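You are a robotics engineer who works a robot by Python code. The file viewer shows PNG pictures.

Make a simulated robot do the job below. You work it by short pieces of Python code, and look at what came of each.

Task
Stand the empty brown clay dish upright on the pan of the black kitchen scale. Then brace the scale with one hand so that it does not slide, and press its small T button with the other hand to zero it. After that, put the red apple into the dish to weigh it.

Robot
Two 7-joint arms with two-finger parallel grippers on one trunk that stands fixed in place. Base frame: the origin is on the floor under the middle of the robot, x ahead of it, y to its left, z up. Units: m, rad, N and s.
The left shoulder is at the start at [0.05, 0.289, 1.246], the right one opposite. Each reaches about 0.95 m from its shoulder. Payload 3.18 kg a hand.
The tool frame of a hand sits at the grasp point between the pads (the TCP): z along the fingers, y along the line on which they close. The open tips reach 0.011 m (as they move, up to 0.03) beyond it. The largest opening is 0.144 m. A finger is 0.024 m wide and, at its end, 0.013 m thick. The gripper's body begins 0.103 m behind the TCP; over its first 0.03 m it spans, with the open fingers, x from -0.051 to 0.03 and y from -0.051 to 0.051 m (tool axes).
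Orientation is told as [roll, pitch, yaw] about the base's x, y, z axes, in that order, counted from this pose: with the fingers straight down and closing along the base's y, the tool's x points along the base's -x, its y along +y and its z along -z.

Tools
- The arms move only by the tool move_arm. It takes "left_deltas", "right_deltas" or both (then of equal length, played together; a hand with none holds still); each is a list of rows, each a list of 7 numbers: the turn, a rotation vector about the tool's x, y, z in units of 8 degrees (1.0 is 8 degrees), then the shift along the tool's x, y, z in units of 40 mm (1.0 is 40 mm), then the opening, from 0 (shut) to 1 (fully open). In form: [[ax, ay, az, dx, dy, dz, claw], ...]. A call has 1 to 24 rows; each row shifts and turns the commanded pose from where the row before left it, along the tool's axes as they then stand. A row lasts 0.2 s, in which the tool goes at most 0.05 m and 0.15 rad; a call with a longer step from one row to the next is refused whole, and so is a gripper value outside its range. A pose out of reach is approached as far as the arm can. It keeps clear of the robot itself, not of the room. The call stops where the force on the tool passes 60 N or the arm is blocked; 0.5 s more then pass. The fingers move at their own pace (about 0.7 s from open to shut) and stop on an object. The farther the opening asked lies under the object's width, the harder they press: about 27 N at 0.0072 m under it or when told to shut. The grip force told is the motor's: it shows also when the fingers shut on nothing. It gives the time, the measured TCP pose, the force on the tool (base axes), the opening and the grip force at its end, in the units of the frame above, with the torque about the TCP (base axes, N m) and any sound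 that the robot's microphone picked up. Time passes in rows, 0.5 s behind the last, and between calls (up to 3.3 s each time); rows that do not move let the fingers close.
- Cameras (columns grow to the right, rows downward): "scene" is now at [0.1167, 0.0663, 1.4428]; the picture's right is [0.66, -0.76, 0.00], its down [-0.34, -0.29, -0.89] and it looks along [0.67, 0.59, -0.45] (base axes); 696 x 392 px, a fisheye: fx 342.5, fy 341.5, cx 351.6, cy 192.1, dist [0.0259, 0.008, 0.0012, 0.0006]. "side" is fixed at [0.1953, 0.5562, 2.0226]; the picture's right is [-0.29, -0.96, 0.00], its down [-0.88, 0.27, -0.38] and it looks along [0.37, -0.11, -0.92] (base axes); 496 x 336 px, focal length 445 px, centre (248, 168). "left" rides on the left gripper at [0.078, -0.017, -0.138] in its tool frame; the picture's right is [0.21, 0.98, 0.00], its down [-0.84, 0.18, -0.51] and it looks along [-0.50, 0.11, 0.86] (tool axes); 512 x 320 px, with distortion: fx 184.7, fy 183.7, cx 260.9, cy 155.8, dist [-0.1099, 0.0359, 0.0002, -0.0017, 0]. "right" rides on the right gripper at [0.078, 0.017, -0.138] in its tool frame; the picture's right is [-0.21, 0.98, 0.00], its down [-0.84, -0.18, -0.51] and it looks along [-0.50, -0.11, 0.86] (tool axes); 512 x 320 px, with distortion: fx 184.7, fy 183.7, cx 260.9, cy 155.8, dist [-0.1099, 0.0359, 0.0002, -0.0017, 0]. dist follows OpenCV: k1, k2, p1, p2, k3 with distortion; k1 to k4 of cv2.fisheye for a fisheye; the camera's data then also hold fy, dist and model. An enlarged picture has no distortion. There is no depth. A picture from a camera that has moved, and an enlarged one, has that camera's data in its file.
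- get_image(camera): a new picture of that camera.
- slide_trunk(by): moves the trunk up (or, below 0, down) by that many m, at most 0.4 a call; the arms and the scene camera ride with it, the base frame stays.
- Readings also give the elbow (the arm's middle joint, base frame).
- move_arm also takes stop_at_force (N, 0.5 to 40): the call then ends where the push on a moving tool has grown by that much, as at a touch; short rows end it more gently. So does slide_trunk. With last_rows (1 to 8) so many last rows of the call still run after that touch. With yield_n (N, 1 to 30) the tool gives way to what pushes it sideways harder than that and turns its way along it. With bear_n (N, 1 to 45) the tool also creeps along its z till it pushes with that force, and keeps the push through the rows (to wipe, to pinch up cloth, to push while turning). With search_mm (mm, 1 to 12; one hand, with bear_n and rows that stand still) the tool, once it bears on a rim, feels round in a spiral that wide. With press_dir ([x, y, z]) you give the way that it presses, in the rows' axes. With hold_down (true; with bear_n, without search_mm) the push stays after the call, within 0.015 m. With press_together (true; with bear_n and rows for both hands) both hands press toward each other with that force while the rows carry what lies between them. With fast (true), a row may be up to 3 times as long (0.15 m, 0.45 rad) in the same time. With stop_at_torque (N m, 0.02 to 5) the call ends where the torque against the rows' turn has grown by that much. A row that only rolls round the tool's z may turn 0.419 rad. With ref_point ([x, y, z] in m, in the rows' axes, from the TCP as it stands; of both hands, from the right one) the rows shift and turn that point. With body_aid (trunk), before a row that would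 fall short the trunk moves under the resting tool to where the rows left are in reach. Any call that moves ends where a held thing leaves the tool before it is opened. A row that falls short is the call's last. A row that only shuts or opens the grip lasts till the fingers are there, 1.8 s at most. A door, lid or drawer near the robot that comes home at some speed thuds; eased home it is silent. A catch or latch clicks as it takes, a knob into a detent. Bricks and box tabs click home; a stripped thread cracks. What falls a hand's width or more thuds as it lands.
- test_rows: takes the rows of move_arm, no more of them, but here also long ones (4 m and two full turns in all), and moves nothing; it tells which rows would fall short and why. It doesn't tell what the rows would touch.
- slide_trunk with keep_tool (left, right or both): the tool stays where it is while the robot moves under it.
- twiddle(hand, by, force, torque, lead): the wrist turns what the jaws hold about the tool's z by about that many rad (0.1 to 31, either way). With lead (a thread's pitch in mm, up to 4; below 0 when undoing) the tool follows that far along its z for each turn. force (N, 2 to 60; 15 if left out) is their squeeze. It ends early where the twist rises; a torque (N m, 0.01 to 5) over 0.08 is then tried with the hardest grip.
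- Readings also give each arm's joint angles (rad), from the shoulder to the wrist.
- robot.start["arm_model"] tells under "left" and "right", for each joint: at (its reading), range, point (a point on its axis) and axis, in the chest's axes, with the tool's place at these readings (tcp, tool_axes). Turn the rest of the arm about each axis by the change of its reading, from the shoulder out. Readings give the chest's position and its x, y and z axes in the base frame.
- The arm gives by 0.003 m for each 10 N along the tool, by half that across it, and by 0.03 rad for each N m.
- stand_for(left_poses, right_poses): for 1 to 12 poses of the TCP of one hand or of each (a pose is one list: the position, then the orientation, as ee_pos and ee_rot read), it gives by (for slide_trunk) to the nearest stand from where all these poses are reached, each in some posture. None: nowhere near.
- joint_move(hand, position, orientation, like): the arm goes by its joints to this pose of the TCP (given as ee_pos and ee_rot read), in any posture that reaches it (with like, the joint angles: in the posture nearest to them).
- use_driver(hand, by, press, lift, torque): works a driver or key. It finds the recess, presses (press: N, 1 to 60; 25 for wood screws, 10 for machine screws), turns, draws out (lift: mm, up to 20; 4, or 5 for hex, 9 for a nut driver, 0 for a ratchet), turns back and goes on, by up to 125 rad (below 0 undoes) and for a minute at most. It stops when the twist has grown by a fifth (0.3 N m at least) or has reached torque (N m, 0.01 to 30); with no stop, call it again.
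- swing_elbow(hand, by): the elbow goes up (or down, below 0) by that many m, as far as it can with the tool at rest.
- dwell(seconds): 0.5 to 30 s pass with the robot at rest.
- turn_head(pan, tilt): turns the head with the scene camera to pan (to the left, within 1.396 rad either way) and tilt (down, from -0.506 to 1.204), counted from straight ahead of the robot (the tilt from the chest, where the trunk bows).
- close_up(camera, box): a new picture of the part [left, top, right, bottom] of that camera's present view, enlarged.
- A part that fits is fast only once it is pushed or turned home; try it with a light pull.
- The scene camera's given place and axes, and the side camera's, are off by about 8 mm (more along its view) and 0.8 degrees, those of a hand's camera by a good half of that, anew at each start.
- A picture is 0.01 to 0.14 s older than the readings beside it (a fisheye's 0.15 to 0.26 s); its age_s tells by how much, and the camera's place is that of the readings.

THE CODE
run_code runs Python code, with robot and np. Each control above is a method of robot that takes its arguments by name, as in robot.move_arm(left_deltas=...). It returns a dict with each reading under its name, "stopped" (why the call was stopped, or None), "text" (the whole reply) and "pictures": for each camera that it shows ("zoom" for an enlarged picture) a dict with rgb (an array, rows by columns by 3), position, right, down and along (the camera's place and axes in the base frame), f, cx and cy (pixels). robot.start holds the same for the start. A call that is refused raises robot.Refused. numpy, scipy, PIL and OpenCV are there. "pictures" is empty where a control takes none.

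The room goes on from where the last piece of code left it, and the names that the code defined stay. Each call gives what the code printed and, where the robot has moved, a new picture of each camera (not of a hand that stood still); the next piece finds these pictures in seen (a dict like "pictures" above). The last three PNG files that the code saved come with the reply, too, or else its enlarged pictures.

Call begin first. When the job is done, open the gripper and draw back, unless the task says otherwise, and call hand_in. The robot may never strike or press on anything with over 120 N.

Request:
begin()

```text
The code runs in /workdir/runs/start0.
clock: 0.0
left_ee_pos: [0.2343, 0.2497, 1.2656]
left_ee_rot: [-0.002, 0.001, 0.002]
left_wrist_force: [0.2, 0.7, 0.2]
left_ft_torque: [-0.03, 0.0, 0.03]
left_grip_width: 0.1439
left_grip_force: 0.1
left_joint angles: [2.005, 0.876, -0.958, 2.349, -1.662, 2.543, -2.4]
left_elbow: [0.2715, 0.5537, 1.3686]
right_ee_pos: [0.4138, 0.0563, 1.173]
right_ee_rot: [0.001, -0.001, 0.0]
right_wrist_force: [0.1, 0.7, 0.1]
right_ft_torque: [0.02, 0.03, -0.01]
right_grip_width: 0.1437
right_grip_force: 0.1
right_joint angles: [2.033, 0.059, -1.58, 1.602, -1.73, 1.918, -2.218]
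right_elbow: [0.3759, -0.2777, 1.407]
trunk travel left (down, up): [-0.325, 0.044]
chest position: [0.0302, -0.0, 1.2451]
chest axes: [[1.0, 0.0002, -0.0014], [-0.0002, 1.0, 0.0], [0.0014, 0.0, 1.0]]
head pan, tilt: [0.716, 0.466]
at 0 s; pictures: scene, right, left, side
```

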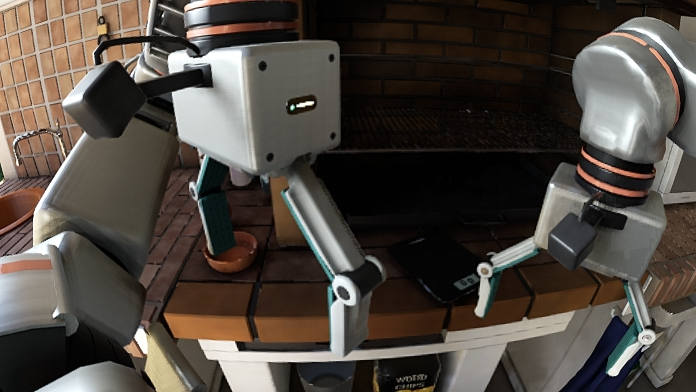

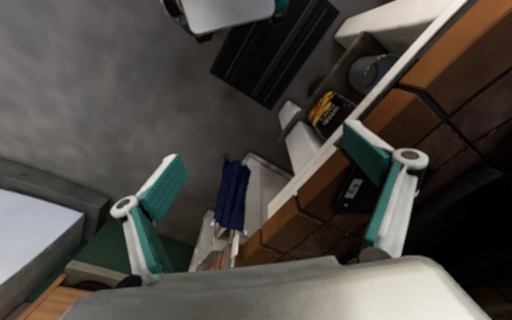

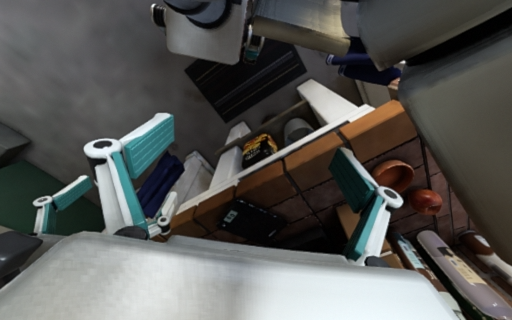

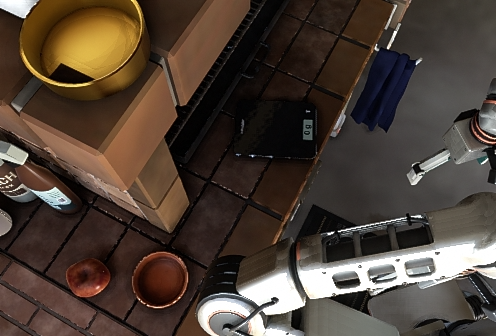

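```python
import pprint
s=robot.start
print(s.keys())
for k,v in s['pictures'].items():
    print(k,{a:b for a,b in v.items() if a!='rgb'})
pprint.pprint(s['arm_model'])
from PIL import Image
r=robot.close_up(camera='side',box=[220,80,340,180])
Image.fromarray(r['pictures']['zoom']['rgb']).save('a.png')
print({a:b for a,b in r['pictures']['zoom'].items() if a!='rgb'})
r=robot.close_up(camera='side',box=[50,220,220,330])
Image.fromarray(r['pictures']['zoom']['rgb']).save('b.png')
r=robot.close_up(camera='scene',box=[370,210,510,320])
Image.fromarray(r['pictures']['zoom']['rgb']).save('c.png')
```

```text
dict_keys(['stopped', 'text', 'clock', 'left_ee_pos', 'left_ee_rot', 'left_wrist_force', 'left_ft_torque', 'left_grip_width', 'left_grip_force', 'left_joint angles', 'left_elbow', 'right_ee_pos', 'right_ee_rot', 'right_wrist_force', 'right_ft_torque', 'right_grip_width', 'right_grip_force', 'right_joint angles', 'right_elbow', 'trunk travel left (down, up)', 'chest position', 'chest axes', 'head pan, tilt', 'pictures', 'arm_model'])
scene {'position': array([0.1167, 0.0663, 1.4428]), 'right': array([ 0.6557, -0.7551,  0.    ]), 'down': array([-0.3395, -0.2948, -0.8932]), 'along': array([ 0.6744,  0.5856, -0.4496]), 'f': 342.5, 'cx': 351.6, 'cy': 192.1, 'fy': 341.5, 'dist': array([0.0259, 0.008 , 0.0012, 0.0006]), 'model': 'fisheye', 'age_s': 0.213}
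right {'position': array([0.3365, 0.0727, 1.3114]), 'right': array([ 2.095e-01,  9.778e-01, -3.000e-04]), 'down': array([ 0.8431, -0.1804,  0.5066]), 'along': array([ 0.4953, -0.1065, -0.8623]), 'f': 184.7, 'cx': 260.9, 'cy': 155.8, 'fy': 183.7, 'dist': array([-0.1099,  0.0359,  0.0002, -0.0017,  0.    ]), 'model': 'radial', 'age_s': 0.027}
left {'position': array([0.1573, 0.2335, 1.4031]), 'right': array([-0.2095,  0.9778, -0.0033]), 'down': array([0.8424, 0.1821, 0.5071]), 'along': array([ 0.4964,  0.1035, -0.8619]), 'f': 184.7, 'cx': 260.9, 'cy': 155.8, 'fy': 183.7, 'dist': array([-0.1099,  0.0359,  0.0002, -0.0017,  0.    ]), 'model': 'radial', 'age_s': 0.047}
side {'position': array([0.1953, 0.5562, 2.0226]), 'right': array([-0.288 , -0.9576,  0.    ]), 'down': array([-0.8839,  0.2659, -0.3848]), 'along': array([ 0.3685, -0.1108, -0.923 ]), 'f': 444.6, 'cx': 248.0, 'cy': 168.0, 'age_s': 0.027}
{'left': {'at': [2.00556,
                 0.87563,
                 -0.95836,
                 2.34852,
                 -1.66103,
                 2.54277,
                 -2.39948],
          'axis': [[0.0, -1.0, 0.0],
                   [-0.4212, 0.0, 0.907],
                   [-0.5809, -0.768, -0.2698],
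                   [0.7451, -0.3682, -0.5562],
                   [0.1741, 0.9123, -0.3708],
                   [0.5842, 0.6397, 0.4994],
                   [-0.0007, 0.0019, 1.0]],
          'point': [[0.02, 0.2156, 0.0],
                    [0.02, 0.2886, 0.0],
                    [0.0835, 0.3724, 0.0295],
                    [0.2417, 0.5517, 0.1228],
                    [0.2431, 0.4593, 0.1859],
                    [0.2034, 0.2508, 0.2706],
                    [0.2034, 0.2507, 0.2156]],
          'range': [[-1.15192, 2.96706],
                    [-0.40143, 2.56563],
                    [-2.56563, 2.56563],
                    [0.03491, 2.51327],
                    [-2.86234, 2.86234],
                    [-2.86234, 2.86234],
                    [-3.00197, 3.00197]],
          'slides': [False, False, False, False, False, False, False],
          'tcp': [0.2035, 0.2504, 0.0196],
          'tool_axes': [[-1.0, -0.0009, -0.0007],
                        [-0.0009, 1.0, -0.0019],
                        [0.0007, -0.0019, -1.0]]},
 'right': {'at': [2.03348,
                  0.05917,
                  -1.57917,
                  1.60204,
                  -1.72927,
                  1.91777,
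                  -2.21884],
           'axis': [[0.0, -1.0, 0.0],
                    [0.4463, 0.0, -0.8949],
                    [0.8933, -0.0591, 0.4455],
                    [-0.4458, 0.0083, 0.8951],
                    [0.0288, 0.9996, 0.005],
                    [-0.6897, 0.5227, -0.5011],
                    [0.0014, 0.0002, -1.0]],
           'point': [[0.02, -0.2156, 0.0],
                     [0.02, -0.2886, 0.0],
                     [0.1176, -0.295, 0.0486],
                     [0.347, -0.2789, 0.1628],
                     [0.378, -0.1723, 0.1772],
                     [0.3846, 0.0561, 0.1784],
                     [0.3847, 0.0561, 0.1234]],
           'range': [[-1.15192, 2.96706],
                     [-0.40143, 2.56563],
                     [-2.56563, 2.56563],
                     [0.03491, 2.51327],
                     [-2.86234, 2.86234],
                     [-2.86234, 2.86234],
                     [-3.00197, 3.00197]],
           'slides': [False, False, False, False, False, False, False],
           'tcp': [0.385, 0.0561, -0.0726],
           'tool_axes': [[-1.0, 0.0, -0.0014],
                         [0.0, 1.0, 0.0002],
                         [0.0014, 0.0002, -1.0]]}}
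{'position': array([0.1953, 0.5562, 2.0226]), 'right': array([-0.288 , -0.9576,  0.    ]), 'down': array([-0.8839,  0.2659, -0.3848]), 'along': array([ 0.3685, -0.1108, -0.923 ]), 'f': 1493.7, 'cx': 140.5, 'cy': 295.7, 'age_s': 0.027}
at 0 s; pictures: a.png, b.png, c.png
```

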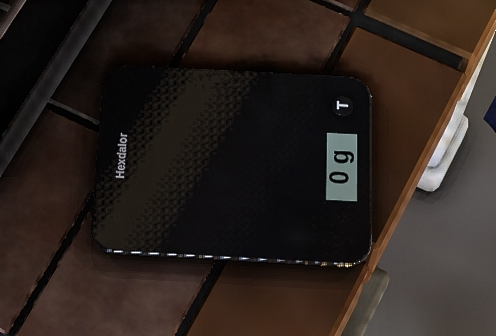

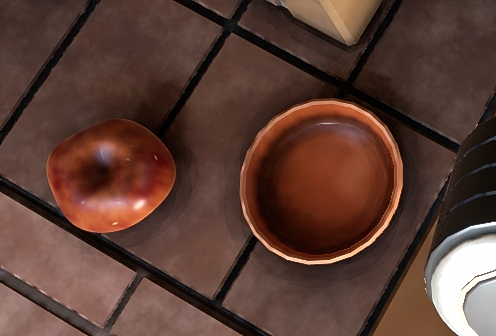

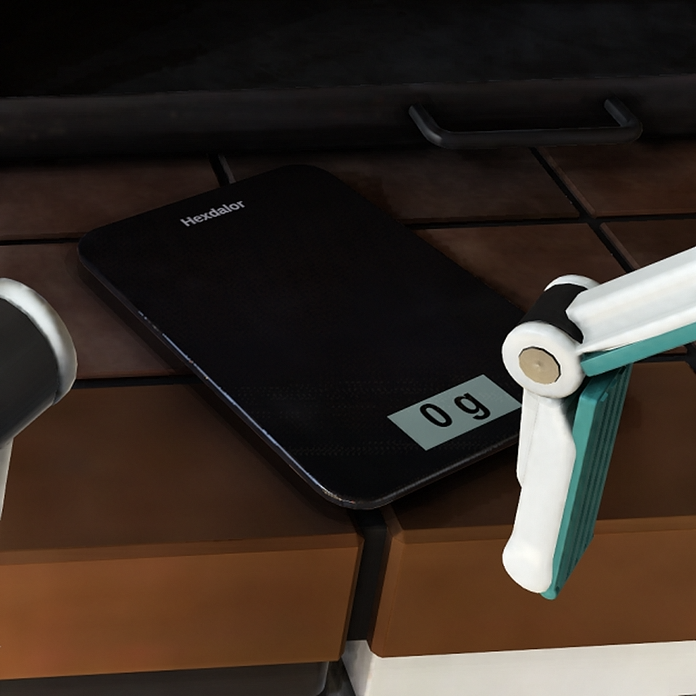

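```python
import cv2
from scipy.spatial.transform import Rotation as Rot
np.set_printoptions(precision=4,suppress=True)
def ray(p,u,v):
    fx=p['f'];fy=p.get('fy',fx)
    K=np.array([[fx,0,p['cx']],[0,fy,p['cy']],[0,0,1.]])
    pt=np.array([[[u,v]]],float)
    m=p.get('model')
    if m=='fisheye':
        x,y=cv2.fisheye.undistortPoints(pt,K,np.array(p['dist'],float))[0,0]
    elif m=='radial':
        x,y=cv2.undistortPointsIter(pt,K,np.array(p['dist'],float),None,None,(3,100,1e-9))[0,0]
    else:
        x,y=(u-p['cx'])/fx,(v-p['cy'])/fy
    d=x*np.array(p['right'])+y*np.array(p['down'])+np.array(p['along'])
    return np.array(p['position'],float),d/np.linalg.norm(d)
def proj(p,X):
    X=np.atleast_2d(np.array(X,float))-p['position']
    c=np.stack([X@p['right'],X@p['down'],X@p['along']],1)
    fx=p['f'];fy=p.get('fy',fx)
    K=np.array([[fx,0,p['cx']],[0,fy,p['cy']],[0,0,1.]])
    m=p.get('model')
    if m=='fisheye':
        return cv2.fisheye.projectPoints(c[None],np.zeros(3),np.zeros(3),K,np.array(p['dist'],float))[0].reshape(-1,2)
    d=np.array(p['dist'],float) if m=='radial' else np.zeros(5)
    return cv2.projectPoints(c,np.zeros(3),np.zeros(3),K,d)[0].reshape(-1,2)
def tri(*rs):
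    A=np.zeros((3,3));b=np.zeros(3)
    for o,d in rs:
        M=np.eye(3)-np.outer(d,d);A+=M;b+=M@o
    X=np.linalg.solve(A,b)
    return X,[float(np.linalg.norm(np.cross(X-o,d)).round(4)) for o,d in rs]
def onz(p,u,v,z):
    o,d=ray(p,u,v);return o+d*(z-o[2])/d[2]
def zoom(cam,box,fn=None):
    z=robot.close_up(camera=cam,box=box)['pictures']['zoom']
    if fn: Image.fromarray(z['rgb']).save(fn)
    return z
P=s['pictures']
print('display',tri(ray(P['side'],307.5,129.5),ray(P['scene'],466,283),ray(P['left'],230,216),ray(P['right'],353,189)))
print('dish',tri(ray(P['side'],160,279),ray(P['scene'],230,247),ray(P['left'],395,175)))
print('apple',tri(ray(P['side'],88,277),ray(P['left'],425,202)))
za=zoom('side',[220,80,340,180]);zc=zoom('scene',[370,210,510,320])
print('disp',tri(ray(za,341,167),ray(zc,455,412)))
print('logo',tri(ray(za,122,155),ray(zc,213,213)))
zoom('side',[0,0,496,336],'a.png')
zoom('scene',[150,130,330,300],'b.png')
zoom('left',[340,120,512,320],'c.png')
```

```text
display (array([0.6866, 0.2364, 0.9519]), [0.0046, 0.0052, 0.0039, 0.0065])
dish (array([0.4019, 0.7074, 0.9688]), [0.0053, 0.008, 0.0131])
apple (array([0.4558, 0.8601, 0.9877]), [0.0007, 0.0007])
disp (array([0.6911, 0.2345, 0.9448]), [0.005, 0.005])
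logo (array([0.7504, 0.4028, 0.9501]), [0.005, 0.005])
at 0 s; pictures: a.png, b.png, c.png
```

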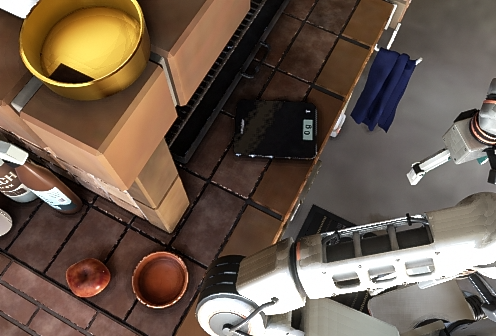

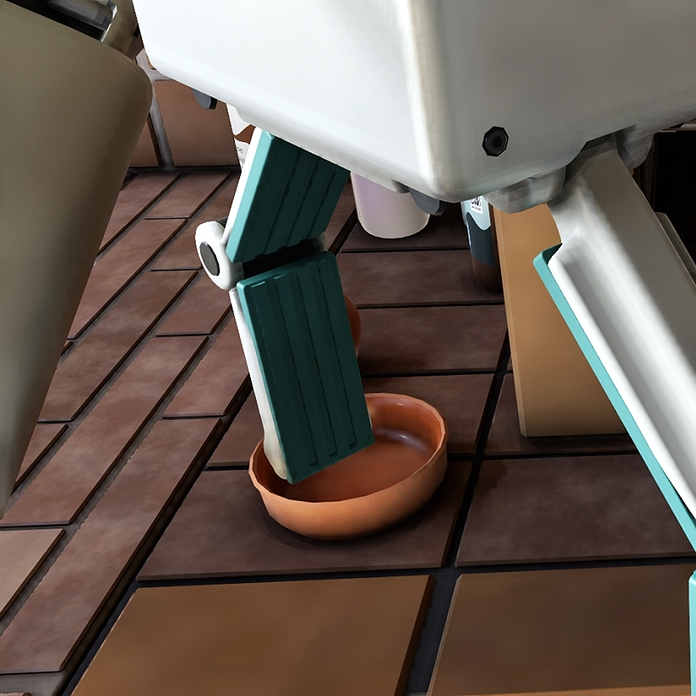

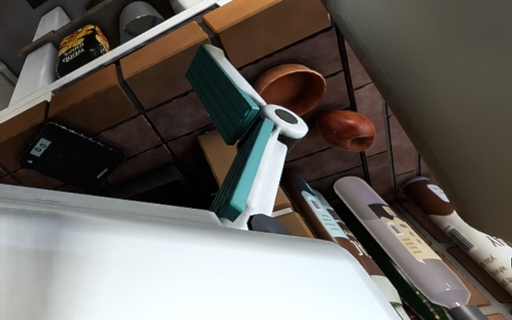

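```python
p=P['side']
for n,(u,v,z) in dict(edge1=(396,5,.93),edge2=(282,225,.93),pil_front1=(172,233,.93),pil_front2=(190,203,.93),pil_back=(100,194,.93),bottle=(68,203,.93),ash1=(178,165,.93),ash2=(262,45,.93),
  s1=(247,99,.95),s2=(317,104,.95),s3=(317,159,.95),s4=(234,155,.95)).items():
    print(n,onz(p,u,v,z))
for z in (1.3,1.4,1.5,1.6):
    print(z,onz(p,124,191,z),onz(p,180,106,z),onz(p,250,5,z),onz(p,100,153,z),onz(p,161,66,z))
r=robot.turn_head(pan=0.716,tilt=0.0)
print(r['text'])
```

```text
edge1 [ 1.0291 -0.1803  0.93  ]
edge2 [0.4573 0.3877 0.93  ]
pil_front1 [0.5172 0.6586 0.93  ]
pil_front2 [0.581  0.5964 0.93  ]
pil_back [0.6722 0.8145 0.93  ]
bottle [0.6715 0.8975 0.93  ]
ash1 [0.6936 0.6015 0.93  ]
ash2 [1.0035 0.2692 0.93  ]
s1 [0.8244 0.3699 0.95  ]
s2 [0.7529 0.1882 0.95  ]
s3 [0.5958 0.2459 0.95  ]
s4 [0.6699 0.4522 0.95  ]
1.3 [0.5042 0.6865 1.3   ] [0.6407 0.555  1.3   ] [0.8341 0.3597 1.3   ] [0.5877 0.7142 1.3   ] [0.7386 0.5697 1.3   ]
1.4 [0.4615 0.6685 1.4   ] [0.579  0.5552 1.4   ] [0.7457 0.3869 1.4   ] [0.5334 0.6923 1.4   ] [0.6634 0.5678 1.4   ]
1.5 [0.4187 0.6504 1.5   ] [0.5174 0.5553 1.5   ] [0.6573 0.4141 1.5   ] [0.4791 0.6705 1.5   ] [0.5883 0.566  1.5   ]
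1.6 [0.376  0.6324 1.6   ] [0.4558 0.5555 1.6   ] [0.5689 0.4413 1.6   ] [0.4248 0.6486 1.6   ] [0.5131 0.5641 1.6   ]
clock: 1.3
left_ee_pos: [0.2343, 0.2497, 1.2656]
left_ee_rot: [-0.002, 0.001, 0.002]
left_wrist_force: [0.1, -1.1, -0.3]
left_ft_torque: [0.0, 0.01, 0.02]
left_grip_width: 0.1439
left_grip_force: 0.0
left_joint angles: [2.005, 0.876, -0.958, 2.349, -1.662, 2.543, -2.4]
left_elbow: [0.2715, 0.5537, 1.3686]
right_ee_pos: [0.4138, 0.0562, 1.173]
right_ee_rot: [0.001, -0.001, 0.0]
right_wrist_force: [-0.5, -0.6, 0.1]
right_ft_torque: [0.0, -0.02, -0.02]
right_grip_width: 0.1437
right_grip_force: 0.0
right_joint angles: [2.033, 0.059, -1.58, 1.602, -1.73, 1.918, -2.218]
right_elbow: [0.3765, -0.2799, 1.4088]
trunk travel left (down, up): [-0.325, 0.044]
chest position: [0.0302, -0.0, 1.2451]
chest axes: [[1.0, 0.0, -0.0014], [0.0, 1.0, 0.0], [0.0014, 0.0, 1.0]]
head pan, tilt: [0.716, -0.002]
at 1 s; pictures: scene, side
```

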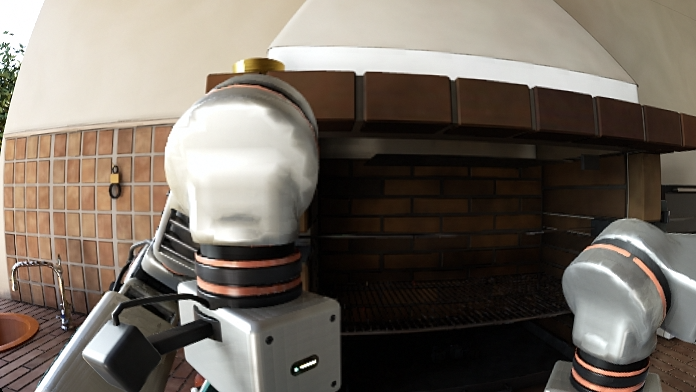

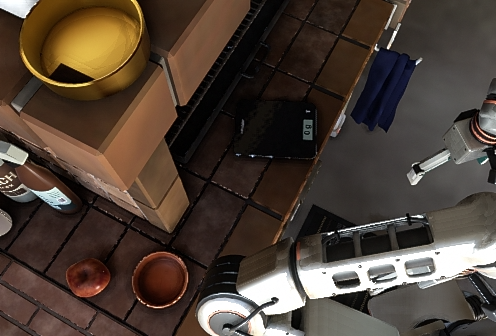

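```python
q=seen['scene']
print(tri(ray(q,207,75),ray(p,100,153)))
print(tri(ray(q,357,72),ray(p,158,66)))
print(tri(ray(q,357,122),ray(p,178,107)))
R0=np.diag([-1.,1,-1])
def RR(rpy): return Rot.from_euler('xyz',rpy).as_matrix()@R0
def rpy(R): return Rot.from_matrix(R@R0.T).as_euler('xyz')
last=r
def upd(r):
    global last
    last=r;return r
def pose(h): return np.array(last[h+'_ee_pos'],float),RR(last[h+'_ee_rot'])
grip={'left':1.0,'right':1.0}
def mkrows(p0,Ra,p1,Rb,g,step=0.04,astep=0.12,n=None):
    rv=Rot.from_matrix(Ra.T@Rb).as_rotvec()
    if n is None: n=max(1,int(np.ceil(max(np.linalg.norm(p1-p0)/step,np.linalg.norm(rv)/astep))))
    rows=[];R=Ra.copy()
    for i in range(n):
        d=R.T@((p1-p0)/n)
        rows.append(list(rv/n/np.radians(8))+list(d/0.04)+[g])
        R=R@Rot.from_rotvec(rv/n).as_matrix()
    return [[float(x) for x in r] for r in rows]
def show(r,hs=('left','right')):
    if r['stopped']: print('STOPPED',r['stopped'])
    for h in hs:
        print(h,'t',r.get('clock'),'p',np.array(r[h+'_ee_pos']),'rot',np.array(r[h+'_ee_rot']),'F',r[h+'_wrist_force'],'T',r[h+'_ft_torque'],'w',r[h+'_grip_width'],'gf',r[h+'_grip_force'],'elb',r[h+'_elbow'],'q',r[h+'_joint angles'])
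    known=('clock','left_','right_','trunk travel','chest','head pan')
    for l in r['text'].split('\n'):
        if not l.startswith(known): print('  >>',l)
def go(h,p1=None,R=None,g=None,step=0.04,astep=0.12,d=None,pad=0,quiet=False,**kw):
    p0,Ra=pose(h)
    if d is not None: p1=p0+np.array(d,float)
    if p1 is None: p1=p0
    if R is None: R=Ra
    if g is not None: grip[h]=g
    rows=mkrows(p0,Ra,np.array(p1,float),R,grip[h],step,astep)+[[0,0,0,0,0,0,grip[h]]]*pad
    for i in range(0,len(rows),24):
        r=upd(robot.move_arm(**{h+'_deltas':rows[i:i+24]},**kw))
        if r['stopped']: break
    if not quiet or r['stopped']: show(r,(h,))
    return r
def test(h,wps,g=1.0):
    p0,Ra=pose(h);rows=[]
    for p1,R in wps:
        rows+=mkrows(p0,Ra,np.array(p1,float),R,g,0.1,0.3);p0,Ra=np.array(p1,float),R
    r=robot.test_rows(**{h+'_deltas':rows});print(len(rows),r['text']);return r
def yawR(y,tilt=0,roll=0):
    # tilt>0: fingers lean forward (along the yawed x)
    return Rot.from_euler('xyz',[np.radians(roll),-np.radians(tilt),np.radians(y)]).as_matrix()@R0
print(yawR(45,20))
test('left',[([0.3,0.6,1.2],yawR(45))])
```

```text
(array([0.3682, 0.6266, 1.7024]), [0.001, 0.001])
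(array([0.5194, 0.5021, 1.6747]), [0.0808, 0.0808])
(array([0.5208, 0.4996, 1.5873]), [0.0764, 0.0764])
[[-0.6645 -0.7071  0.2418]
 [-0.6645  0.7071  0.2418]
 [-0.342  -0.     -0.9397]]
4 left hand would fall short: row 2, 3, 4 (row 2: joint 6, 7 at its end (1 is at the shoulder); short by 0.021 m and 0.035 rad; another posture of the arm reaches the last pose; with body_aid the robot looks for a place from which the rows are in reach)
at 1 s; pictures: scene, side
```

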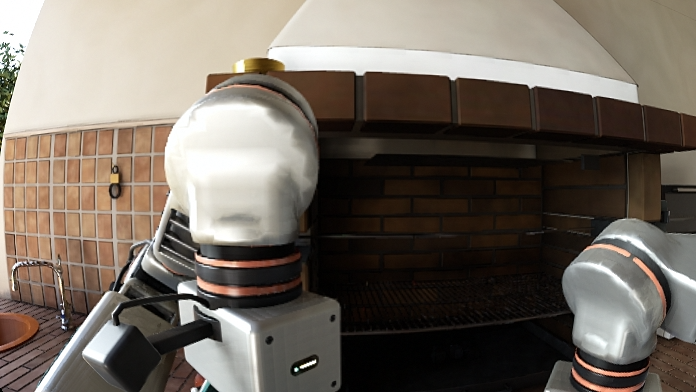

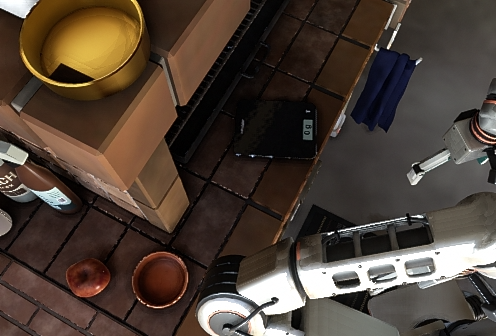

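```python
AM=s['arm_model']
def fk(h,q,chest=None,full=False):
    m=AM[h];T=np.eye(4);pts=[];axs=[]
    for i in range(7):
        a=np.array(m['axis'][i]);a=a/np.linalg.norm(a);pt=np.array(m['point'][i])
        pts.append(T[:3,:3]@pt+T[:3,3]);axs.append(T[:3,:3]@a)
        Rm=Rot.from_rotvec(a*(q[i]-m['at'][i])).as_matrix()
        Ti=np.eye(4);Ti[:3,:3]=Rm;Ti[:3,3]=pt-Rm@pt
        T=T@Ti
    c=np.array(last['chest position']) if chest is None else np.array(chest)
    C=np.array(last['chest axes']).T
    p=c+C@(T[:3,:3]@np.array(m['tcp'])+T[:3,3]);R=C@T[:3,:3]@np.array(m['tool_axes']).T
    if full: return p,R,[c+C@x for x in pts],[C@a for a in axs]
    return p,R
print(fk('left',last['left_joint angles']),fk('right',last['right_joint angles']))
from scipy.optimize import least_squares
def ik(h,p,R,q0,chest=None,w=0.01):
    rg=np.array(AM[h]['range']);q0=np.clip(np.array(q0,float),rg[:,0]+.06,rg[:,1]-.06)
    def f(q):
        a,B=fk(h,q,chest)
        return np.r_[(a-p)*3,Rot.from_matrix(B@R.T).as_rotvec(),w*(q-q0)]
    o=least_squares(f,q0,bounds=(rg[:,0]+.05,rg[:,1]-.05),max_nfev=60)
    return o.x,np.linalg.norm(o.fun[:6])
for y in (-90,-45,-20,0,20,45,70,90,135):
    q0=last['left_joint angles']
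    out=[]
    for pp in ([0.40,0.707,1.1],[0.40,0.707,0.95],[0.455,0.86,0.97],[0.72,0.33,0.98]):
        qq,e=ik('left',np.array(pp),yawR(y),q0);q0=qq
        print(y,pp,qq.round(2),round(e,3),fk('left',qq,full=True)[2][3])
zb=zoom('side',[50,220,220,330])
for z in (0.96,0.97):
    a=[onz(zb,u,v,z) for u,v in [(240,183),(403,181),(322,99),(322,265)]]
    print(a,np.linalg.norm(a[0]-a[1]),np.linalg.norm(a[2]-a[3]))
a=[onz(zb,u,v,0.97) for u,v in [(47,170),(176,175),(115,119),(105,233)]]
print(a,np.linalg.norm(a[0]-a[1]),np.linalg.norm(a[2]-a[3]))
```

```text
(array([0.2339, 0.2505, 1.2643]), array([[-1.    , -0.0008, -0.0001],
       [-0.0008,  1.    , -0.0019],
       [ 0.0001, -0.0019, -1.    ]])) (array([0.4153, 0.0559, 1.1715]), array([[-1.    ,  0.0012,  0.0001],
       [ 0.0012,  1.    , -0.0008],
       [-0.0001, -0.0008, -1.    ]]))
-90 [0.4, 0.707, 1.1] [ 2.21  0.8  -2.52  2.46 -2.44  1.63 -2.95] 1.362 [0.2801 0.5359 1.3845]
-90 [0.4, 0.707, 0.95] [ 1.46  0.95 -2.52  0.08 -2.81 -2.14 -1.74] 0.404 [0.2734 0.5732 1.1939]
-90 [0.455, 0.86, 0.97] [ 1.44  1.08 -2.52  0.08 -2.81 -1.86 -2.04] 0.301 [0.2341 0.6004 1.1958]
-90 [0.72, 0.33, 0.98] [ 1.61  0.16 -2.52  0.08 -2.81 -2.14 -0.93] 0.303 [0.413  0.3301 1.2352]
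-45 [0.4, 0.707, 1.1] [ 2.28  1.25 -2.52  2.2  -2.46  1.62 -2.95] 1.003 [0.1679 0.6279 1.3117]
-45 [0.4, 0.707, 0.95] [ 1.81  1.44 -2.52  1.93 -2.71  1.03 -2.95] 0.779 [0.1183 0.6474 1.2358]
-45 [0.455, 0.86, 0.97] [ 1.66  1.45 -2.52  1.33 -2.64  0.29 -2.95] 0.895 [0.1132 0.6479 1.2255]
-45 [0.72, 0.33, 0.98] [ 2.06  0.49 -2.52  1.63 -1.74  0.9  -2.95] 0.454 [0.3541 0.4429 1.3765]
-20 [0.4, 0.707, 1.1] [ 2.4   1.34 -2.52  2.03 -2.32  1.7  -2.95] 0.785 [0.1372 0.6387 1.3025]
-20 [0.4, 0.707, 0.95] [ 2.03  1.44 -2.52  1.9  -2.41  1.31 -2.95] 0.593 [0.1207 0.647  1.2518]
-20 [0.455, 0.86, 0.97] [ 1.92  1.41 -2.52  1.5  -2.38  0.92 -2.95] 0.773 [0.1308 0.6449 1.2472]
-20 [0.72, 0.33, 0.98] [ 1.98  0.5  -2.39  1.4  -1.57  1.13 -2.95] 0.289 [0.3623 0.4434 1.3548]
0 [0.4, 0.707, 1.1] [ 2.5   1.4  -2.52  1.89 -2.25  1.81 -2.95] 0.602 [0.1195 0.6438 1.2948]
0 [0.4, 0.707, 0.95] [ 2.17  1.48 -2.52  1.81 -2.26  1.44 -2.95] 0.428 [0.1064 0.6495 1.2525]
0 [0.455, 0.86, 0.97] [ 2.06  1.4  -2.52  1.45 -2.2   1.15 -2.95] 0.625 [0.1313 0.6445 1.2595]
0 [0.72, 0.33, 0.98] [ 1.86  0.49 -2.23  1.15 -1.57  1.38 -2.95] 0.144 [0.3747 0.4376 1.322 ]
20 [0.4, 0.707, 1.1] [ 0.08  2.16 -0.41  1.83 -1.57  1.29 -2.95] 0.262 [0.0642 0.598  1.4388]
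20 [0.4, 0.707, 0.95] [-0.21  2.01 -0.39  1.73 -1.57  1.05 -2.95] 0.149 [0.1087 0.6234 1.379 ]
20 [0.455, 0.86, 0.97] [-0.46  2.01 -0.25  1.44 -1.57  0.94 -2.95] 0.401 [0.1423 0.6217 1.3635]
20 [0.72, 0.33, 0.98] [-1.1   2.52  0.76  1.35 -1.41  1.23 -2.66] 0.242 [0.3349 0.4845 1.3634]
45 [0.4, 0.707, 1.1] [ 0.05  2.04 -0.3   1.56 -1.58  1.6  -2.95] 0.045 [0.0724 0.6168 1.4039]
45 [0.4, 0.707, 0.95] [-0.12  1.8  -0.27  1.54 -1.72  1.42 -2.86] 0.0 [0.089  0.6449 1.316 ]
45 [0.455, 0.86, 0.97] [-0.65  1.89  0.12  1.15 -1.57  1.28 -2.95] 0.231 [0.1465 0.633  1.3196]
45 [0.72, 0.33, 0.98] [-1.1   2.52  0.76  1.35 -1.41  1.24 -2.22] 0.242 [0.3349 0.4845 1.3634]
70 [0.4, 0.707, 1.1] [ 1.63  1.57 -1.34  1.5  -2.48  2.37 -2.88] 0.0 [0.0814 0.6525 1.2543]
70 [0.4, 0.707, 0.95] [ 1.46  1.6  -1.58  1.54 -2.1   1.74 -2.52] 0.0 [0.0696 0.6534 1.2426]
70 [0.455, 0.86, 0.97] [ 1.99  1.23 -2.45  0.75 -1.6   1.56 -2.95] 0.069 [0.1872 0.6256 1.279 ]
70 [0.72, 0.33, 0.98] [ 1.78  0.36 -2.23  0.78 -1.47  1.58 -2.11] 0.0 [0.3957 0.395  1.2974]
90 [0.4, 0.707, 1.1] [ 1.63  1.57 -1.34  1.5  -2.48  2.37 -2.54] 0.0 [0.0814 0.6525 1.2543]
90 [0.4, 0.707, 0.95] [ 1.46  1.6  -1.58  1.54 -2.1   1.74 -2.17] 0.0 [0.0696 0.6534 1.2426]
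90 [0.455, 0.86, 0.97] [ 1.53  1.13 -1.62  0.36 -2.08  1.84 -2.92] 0.002 [0.2343 0.604  1.2353]
90 [0.72, 0.33, 0.98] [ 1.54  0.43 -1.53  0.78 -2.23  1.9  -1.84] 0.0 [0.3933 0.4136 1.234 ]
135 [0.4, 0.707, 1.1] [ 1.63  1.57 -1.33  1.5  -2.48  2.38 -1.75] 0.0 [0.0814 0.6525 1.2543]
135 [0.4, 0.707, 0.95] [ 1.45  1.6  -1.58  1.54 -2.1   1.74 -1.39] 0.0 [0.0696 0.6534 1.2426]
135 [0.455, 0.86, 0.97] [ 1.53  1.13 -1.62  0.36 -2.08  1.84 -2.13] 0.002 [0.2343 0.604  1.2352]
135 [0.72, 0.33, 0.98] [ 1.54  0.44 -1.53  0.78 -2.23  1.91 -1.06] 0.0 [0.3933 0.4137 1.2339]
[array([0.425 , 0.7704, 0.96  ]), array([0.3888, 0.6446, 0.96  ]), array([0.4724, 0.6927, 0.96  ]), array([0.3443, 0.7209, 0.96  ])] 0.1308287107996593 0.13122229222680032
[array([0.4228, 0.7683, 0.97  ]), array([0.387 , 0.6438, 0.97  ]), array([0.4698, 0.6914, 0.97  ]), array([0.3429, 0.7193, 0.97  ])] 0.12959749763572484 0.12998737511568784
[array([0.4773, 0.914 , 0.97  ]), array([0.4437, 0.816 , 0.97  ]), array([0.5022, 0.8556, 0.97  ]), array([0.4154, 0.8771, 0.97  ])] 0.10355255814288694 0.08940606681745772
at 1 s; pictures: 014_zoom.png
```

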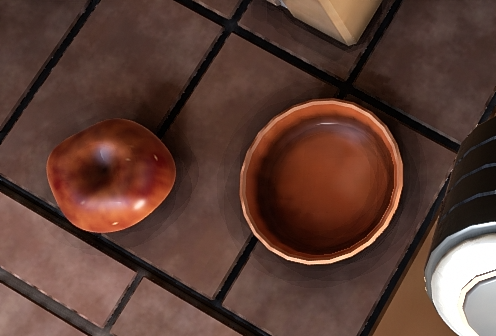

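```python
for y in (45,55,65,120,135):
    print('yaw',y)
    test('left',[([0.3,0.3,1.22],yawR(min(y,70))),([0.33,0.6,1.15],yawR(y)),([0.406,0.706,1.08],yawR(y)),([0.406,0.706,0.955],yawR(y))])
for y in (45,70,90):
    print(y,robot.stand_for(left_poses=[[0.406,0.706,0.955,0,0,np.radians(y)],[0.72,0.337,0.98,0,0,np.radians(y)],[0.72,0.337,1.05,0,0,np.radians(y)]])['text'])
rng=np.random.default_rng(0)
rg=np.array(AM['left']['range'])
for i in range(25):
    qq,e=ik('left',np.array([0.406,0.706,0.955]),yawR(45),rng.uniform(rg[:,0],rg[:,1]),w=0.001)
    if e<0.005: print(qq.round(2),fk('left',qq,full=True)[2][3])
```

```text
yaw 45
11 every row is in reach
yaw 55
12 every row is in reach
yaw 65
12 every row is in reach
yaw 120
13 every row is in reach
yaw 135
13 every row is in reach
45 by: -0.2
70 by: -0.2
90 by: -0.2
[ 2.26  0.47  2.35  1.52 -2.37 -0.9  -0.21] [0.3079 0.4717 1.4281]
[ 1.91  0.23  2.    1.52 -1.6  -1.3  -0.44] [0.3831 0.3999 1.3463]
[ 2.23  0.44  2.32  1.52 -2.3  -0.92 -0.25] [0.3156 0.4647 1.4239]
[ 0.58  1.6  -0.72  1.52 -2.07  1.73 -2.95] [0.0757 0.653  1.2493]
[ 0.58  1.6  -0.72  1.52 -2.07  1.73 -2.95] [0.0757 0.653  1.2493]
[ 0.79  1.59 -0.92  1.52  2.13 -1.74  1.26] [0.0753 0.653  1.247 ]
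[2.24 0.45 2.33 1.52 0.33 0.91 2.42] [0.3127 0.4674 1.4255]
[ 0.04  1.23  0.25  1.52 -2.78  2.31  2.95] [0.0848 0.6342 1.132 ]
[ 0.2   1.    0.37  1.52  2.16 -2.81  1.77] [0.116  0.6017 1.0687]
[-0.43  2.16 -0.38  1.52 -1.07  1.01 -2.95] [0.1569 0.5984 1.4065]
[ 2.13  1.59 -2.23  1.52  2.12 -1.78  1.27] [0.0743 0.653  1.2378]
[1.   0.24 1.12 1.52 0.99 2.81 1.21] [0.349  0.403  1.0688]
[-0.1   1.74 -0.2   1.52  2.2  -1.53  1.15] [0.0859 0.6486 1.2958]
[ 2.44  0.64  2.51  1.52 -0.19  0.82  2.83] [0.2519 0.5208 1.4422]
at 1 s; pictures: scene, side
```

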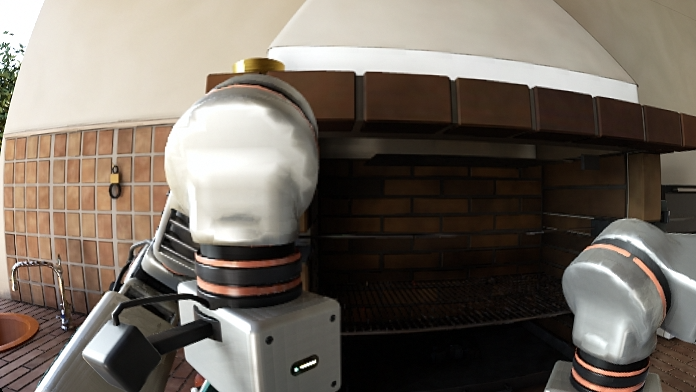

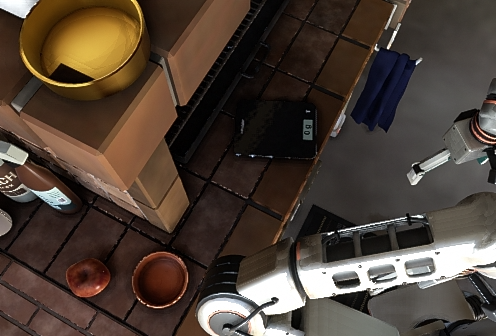

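```python
test('right',[([0.42,-0.15,1.2],yawR(0))])
go('right',[0.42,-0.15,1.2],yawR(0))
upd(robot.turn_head(pan=0.65,tilt=0.6))
test('left',[([0.32,0.28,1.22],yawR(55)),([0.58,0.25,1.12],yawR(65,10))])
go('left',[0.32,0.28,1.22],yawR(55))
```

```text
3 every row is in reach
right t 3.1 p [ 0.4194 -0.1516  1.2009] rot [ 0.004 -0.001  0.002] F [-0.2, -0.7, -0.4] T [-0.04, 0.04, 0.0] w 0.1437 gf 0.1 elb [0.3176, -0.4701, 1.4134] q [2.136, 0.613, -1.639, 1.957, -1.709, 1.998, -2.459]
  >> right joints allow a turn about the tool's z of: [5.76, -0.524]
7 every row is in reach
left t 6.6 p [0.3225 0.2808 1.2197] rot [0.004 0.004 0.96 ] F [-0.3, 0.4, 0.5] T [0.0, -0.02, 0.01] w 0.1439 gf 0.1 elb [0.2545, 0.5788, 1.3288] q [1.895, 0.998, -1.148, 2.267, -1.976, 2.557, -1.777]
  >> left joints allow a turn about the tool's z of: [1.222, -4.887]
at 7 s; pictures: scene, right, left, side
```

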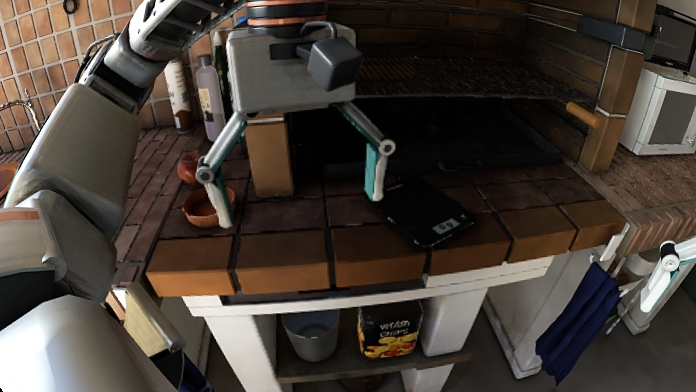

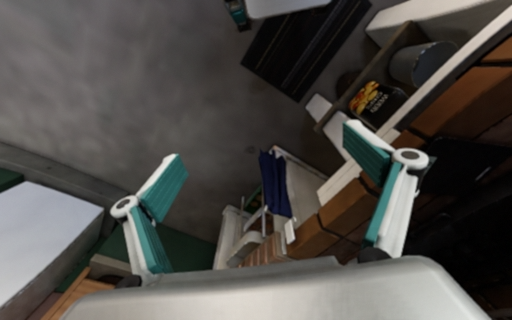

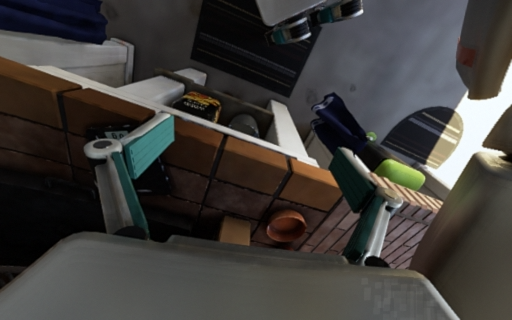

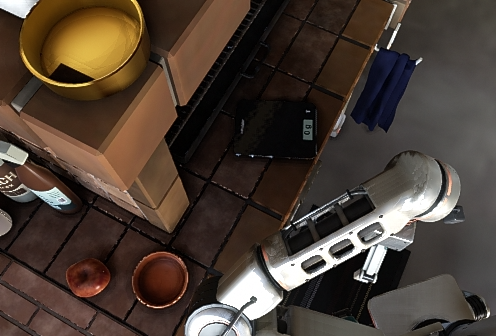

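```python
go('left',[0.64,0.25,1.08],yawR(65,5))
L1=robot.get_image(camera='left')['pictures']['left']
zl1=zoom('left',[150,60,390,260],'a.png')
zs1=zoom('scene',[370,160,490,265],'b.png')
```

```text
left t 8.9 p [0.6394 0.2479 1.0822] rot [ 0.    -0.088  1.133] F [-0.2, -0.5, -0.1] T [-0.02, -0.02, -0.03] w 0.1439 gf 0.0 elb [0.3794, 0.4472, 1.2837] q [1.662, 0.532, -1.484, 1.333, -2.37, 2.178, -1.976]
  >> left joints allow a turn about the tool's z of: [1.047, -5.236]
at 9 s; pictures: scene, left, side, a.png, b.png
```

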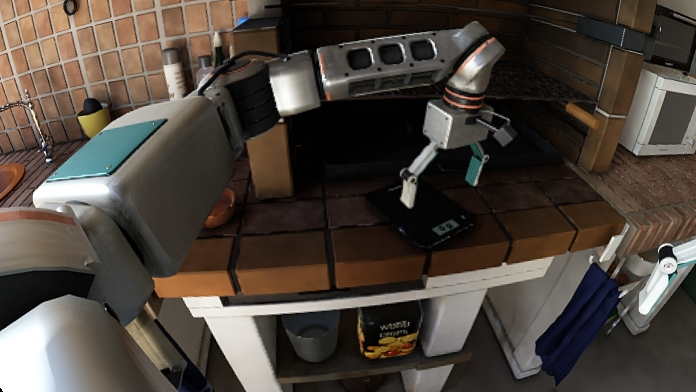

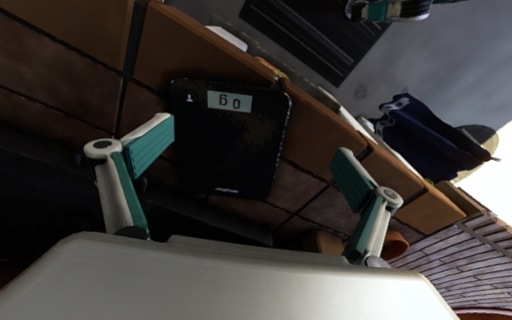

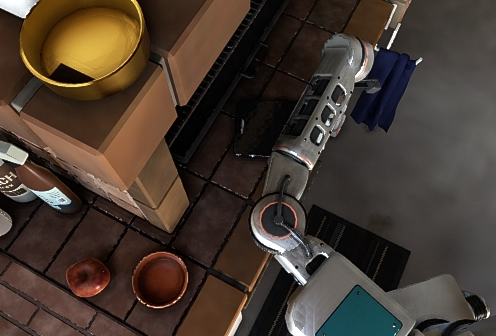

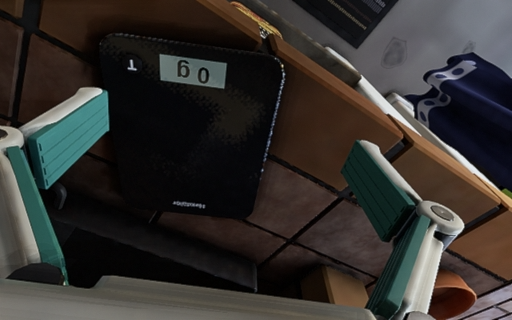

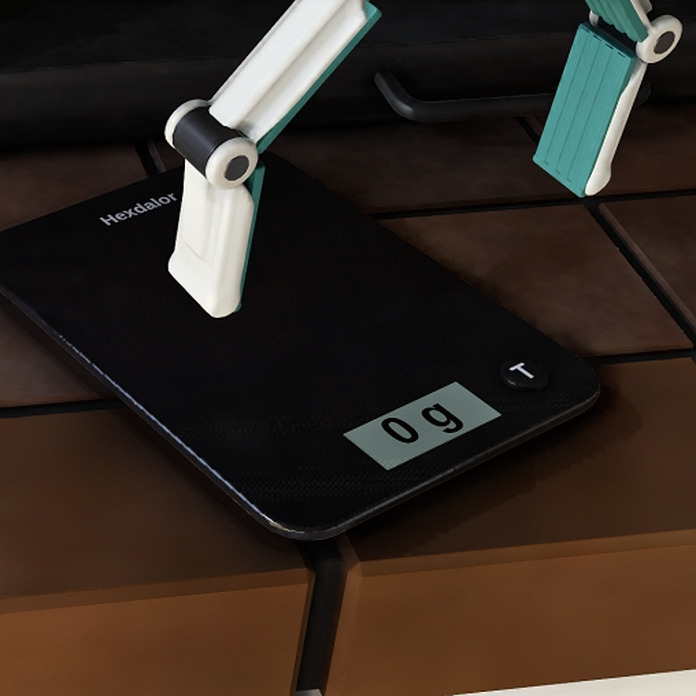

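```python
def br(z,fn,gam=0.5,sc=2):
    im=(255*(z['rgb']/255.)**gam).astype(np.uint8)
    im=cv2.resize(im,None,fx=sc,fy=sc,interpolation=cv2.INTER_CUBIC)
    Image.fromarray(im).save(fn)
def px(z,u,v,sc=2): return ray(z,(u+.5)/sc-.5,(v+.5)/sc-.5)
zl1=zoom('left',[160,60,320,210]);br(zl1,'a.png')
br(zs1,'c.png',sc=1)
go('left',[0.69,0.28,1.02],yawR(70,5))
zl2=zoom('left',[130,0,350,200]);br(zl2,'b.png')
```

```text
left t 10.0 p [0.6908 0.2839 1.019 ] rot [-0.007 -0.09   1.222] F [-0.6, -0.2, 1.3] T [0.0, 0.01, 0.01] w 0.1439 gf 0.0 elb [0.3861, 0.4289, 1.2459] q [1.573, 0.478, -1.484, 1.086, -2.386, 2.046, -2.007]
  >> left joints allow a turn about the tool's z of: [1.047, -5.236]
at 10 s; pictures: scene, left, side, a.png, c.png, b.png
```

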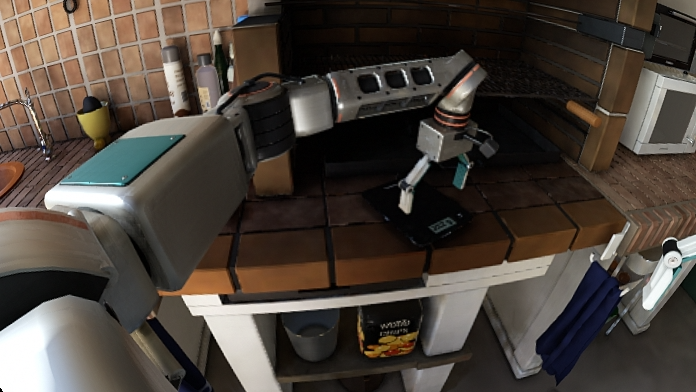

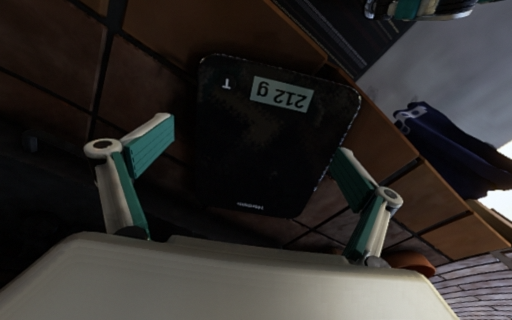

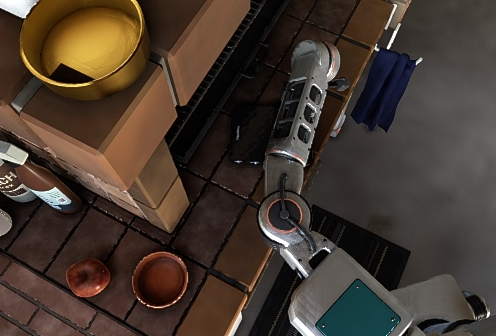

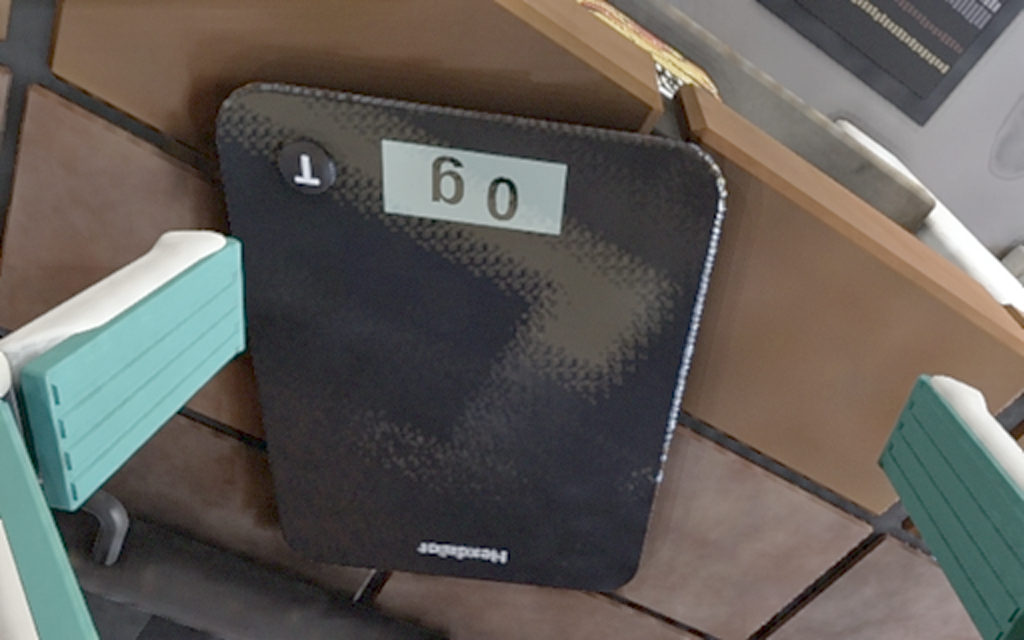

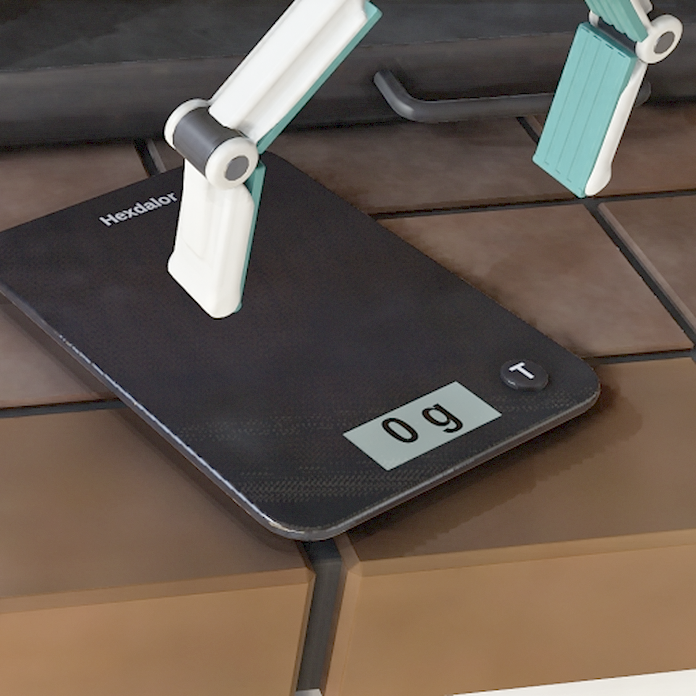

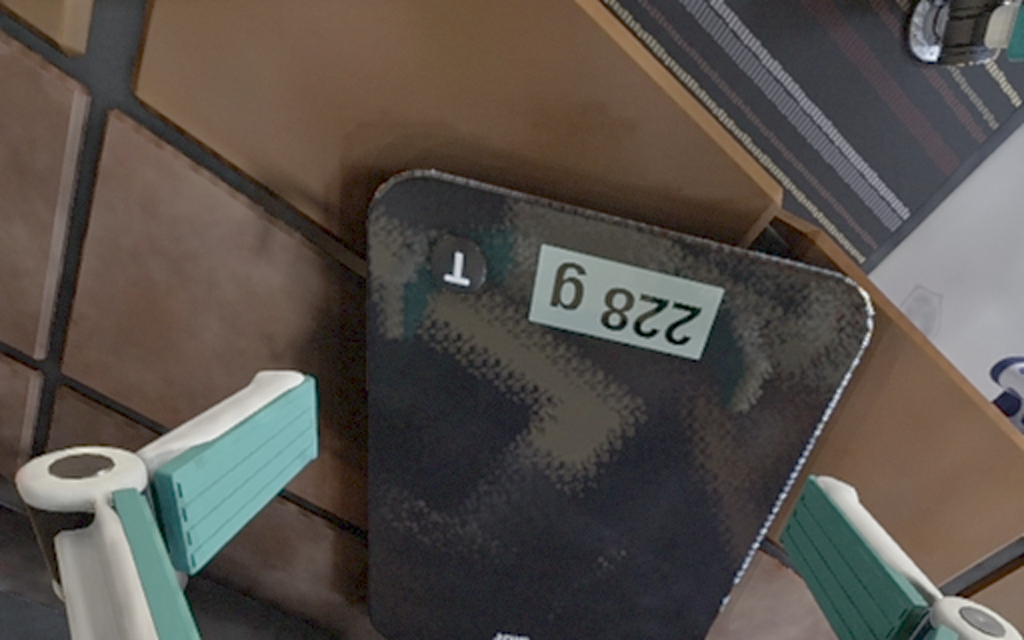

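```python
z1=zoom('scene',[340,100,520,270]);br(z1,'a.png',sc=1.3)
z2=zoom('side',[200,30,380,200]);br(z2,'b.png',sc=2)
z3=zoom('left',[280,110,420,240]);br(z3,'c.png',sc=2)
p0,Ra=pose('left')
tips=[p0+Ra@np.array([0,sg*0.072,0.011]) for sg in (1,-1)]
print(tips,proj(z1,tips)*1.3)
print('T',tri(px(zl1,307,168),ray(zs1,524,372),ray(za,343,105)))
print('T',tri(px(zl1,307,168),ray(zs1,524,372)))
print('logo',tri(px(zl1,463,552),ray(zs1,139,210),ray(za,122,155)))
```

```text
[array([0.6236, 0.3095, 1.0075]), array([0.7589, 0.2602, 1.0085])] [[290.771  560.2839]
 [520.3056 461.508 ]]
T (array([0.7398, 0.2156, 0.9538]), [0.001, 0.006, 0.0052])
T (array([0.7343, 0.2115, 0.9632]), [0.0023, 0.0023])
logo (array([0.7468, 0.4035, 0.9557]), [0.0012, 0.0054, 0.0046])
at 10 s; pictures: a.png, b.png, c.png
```

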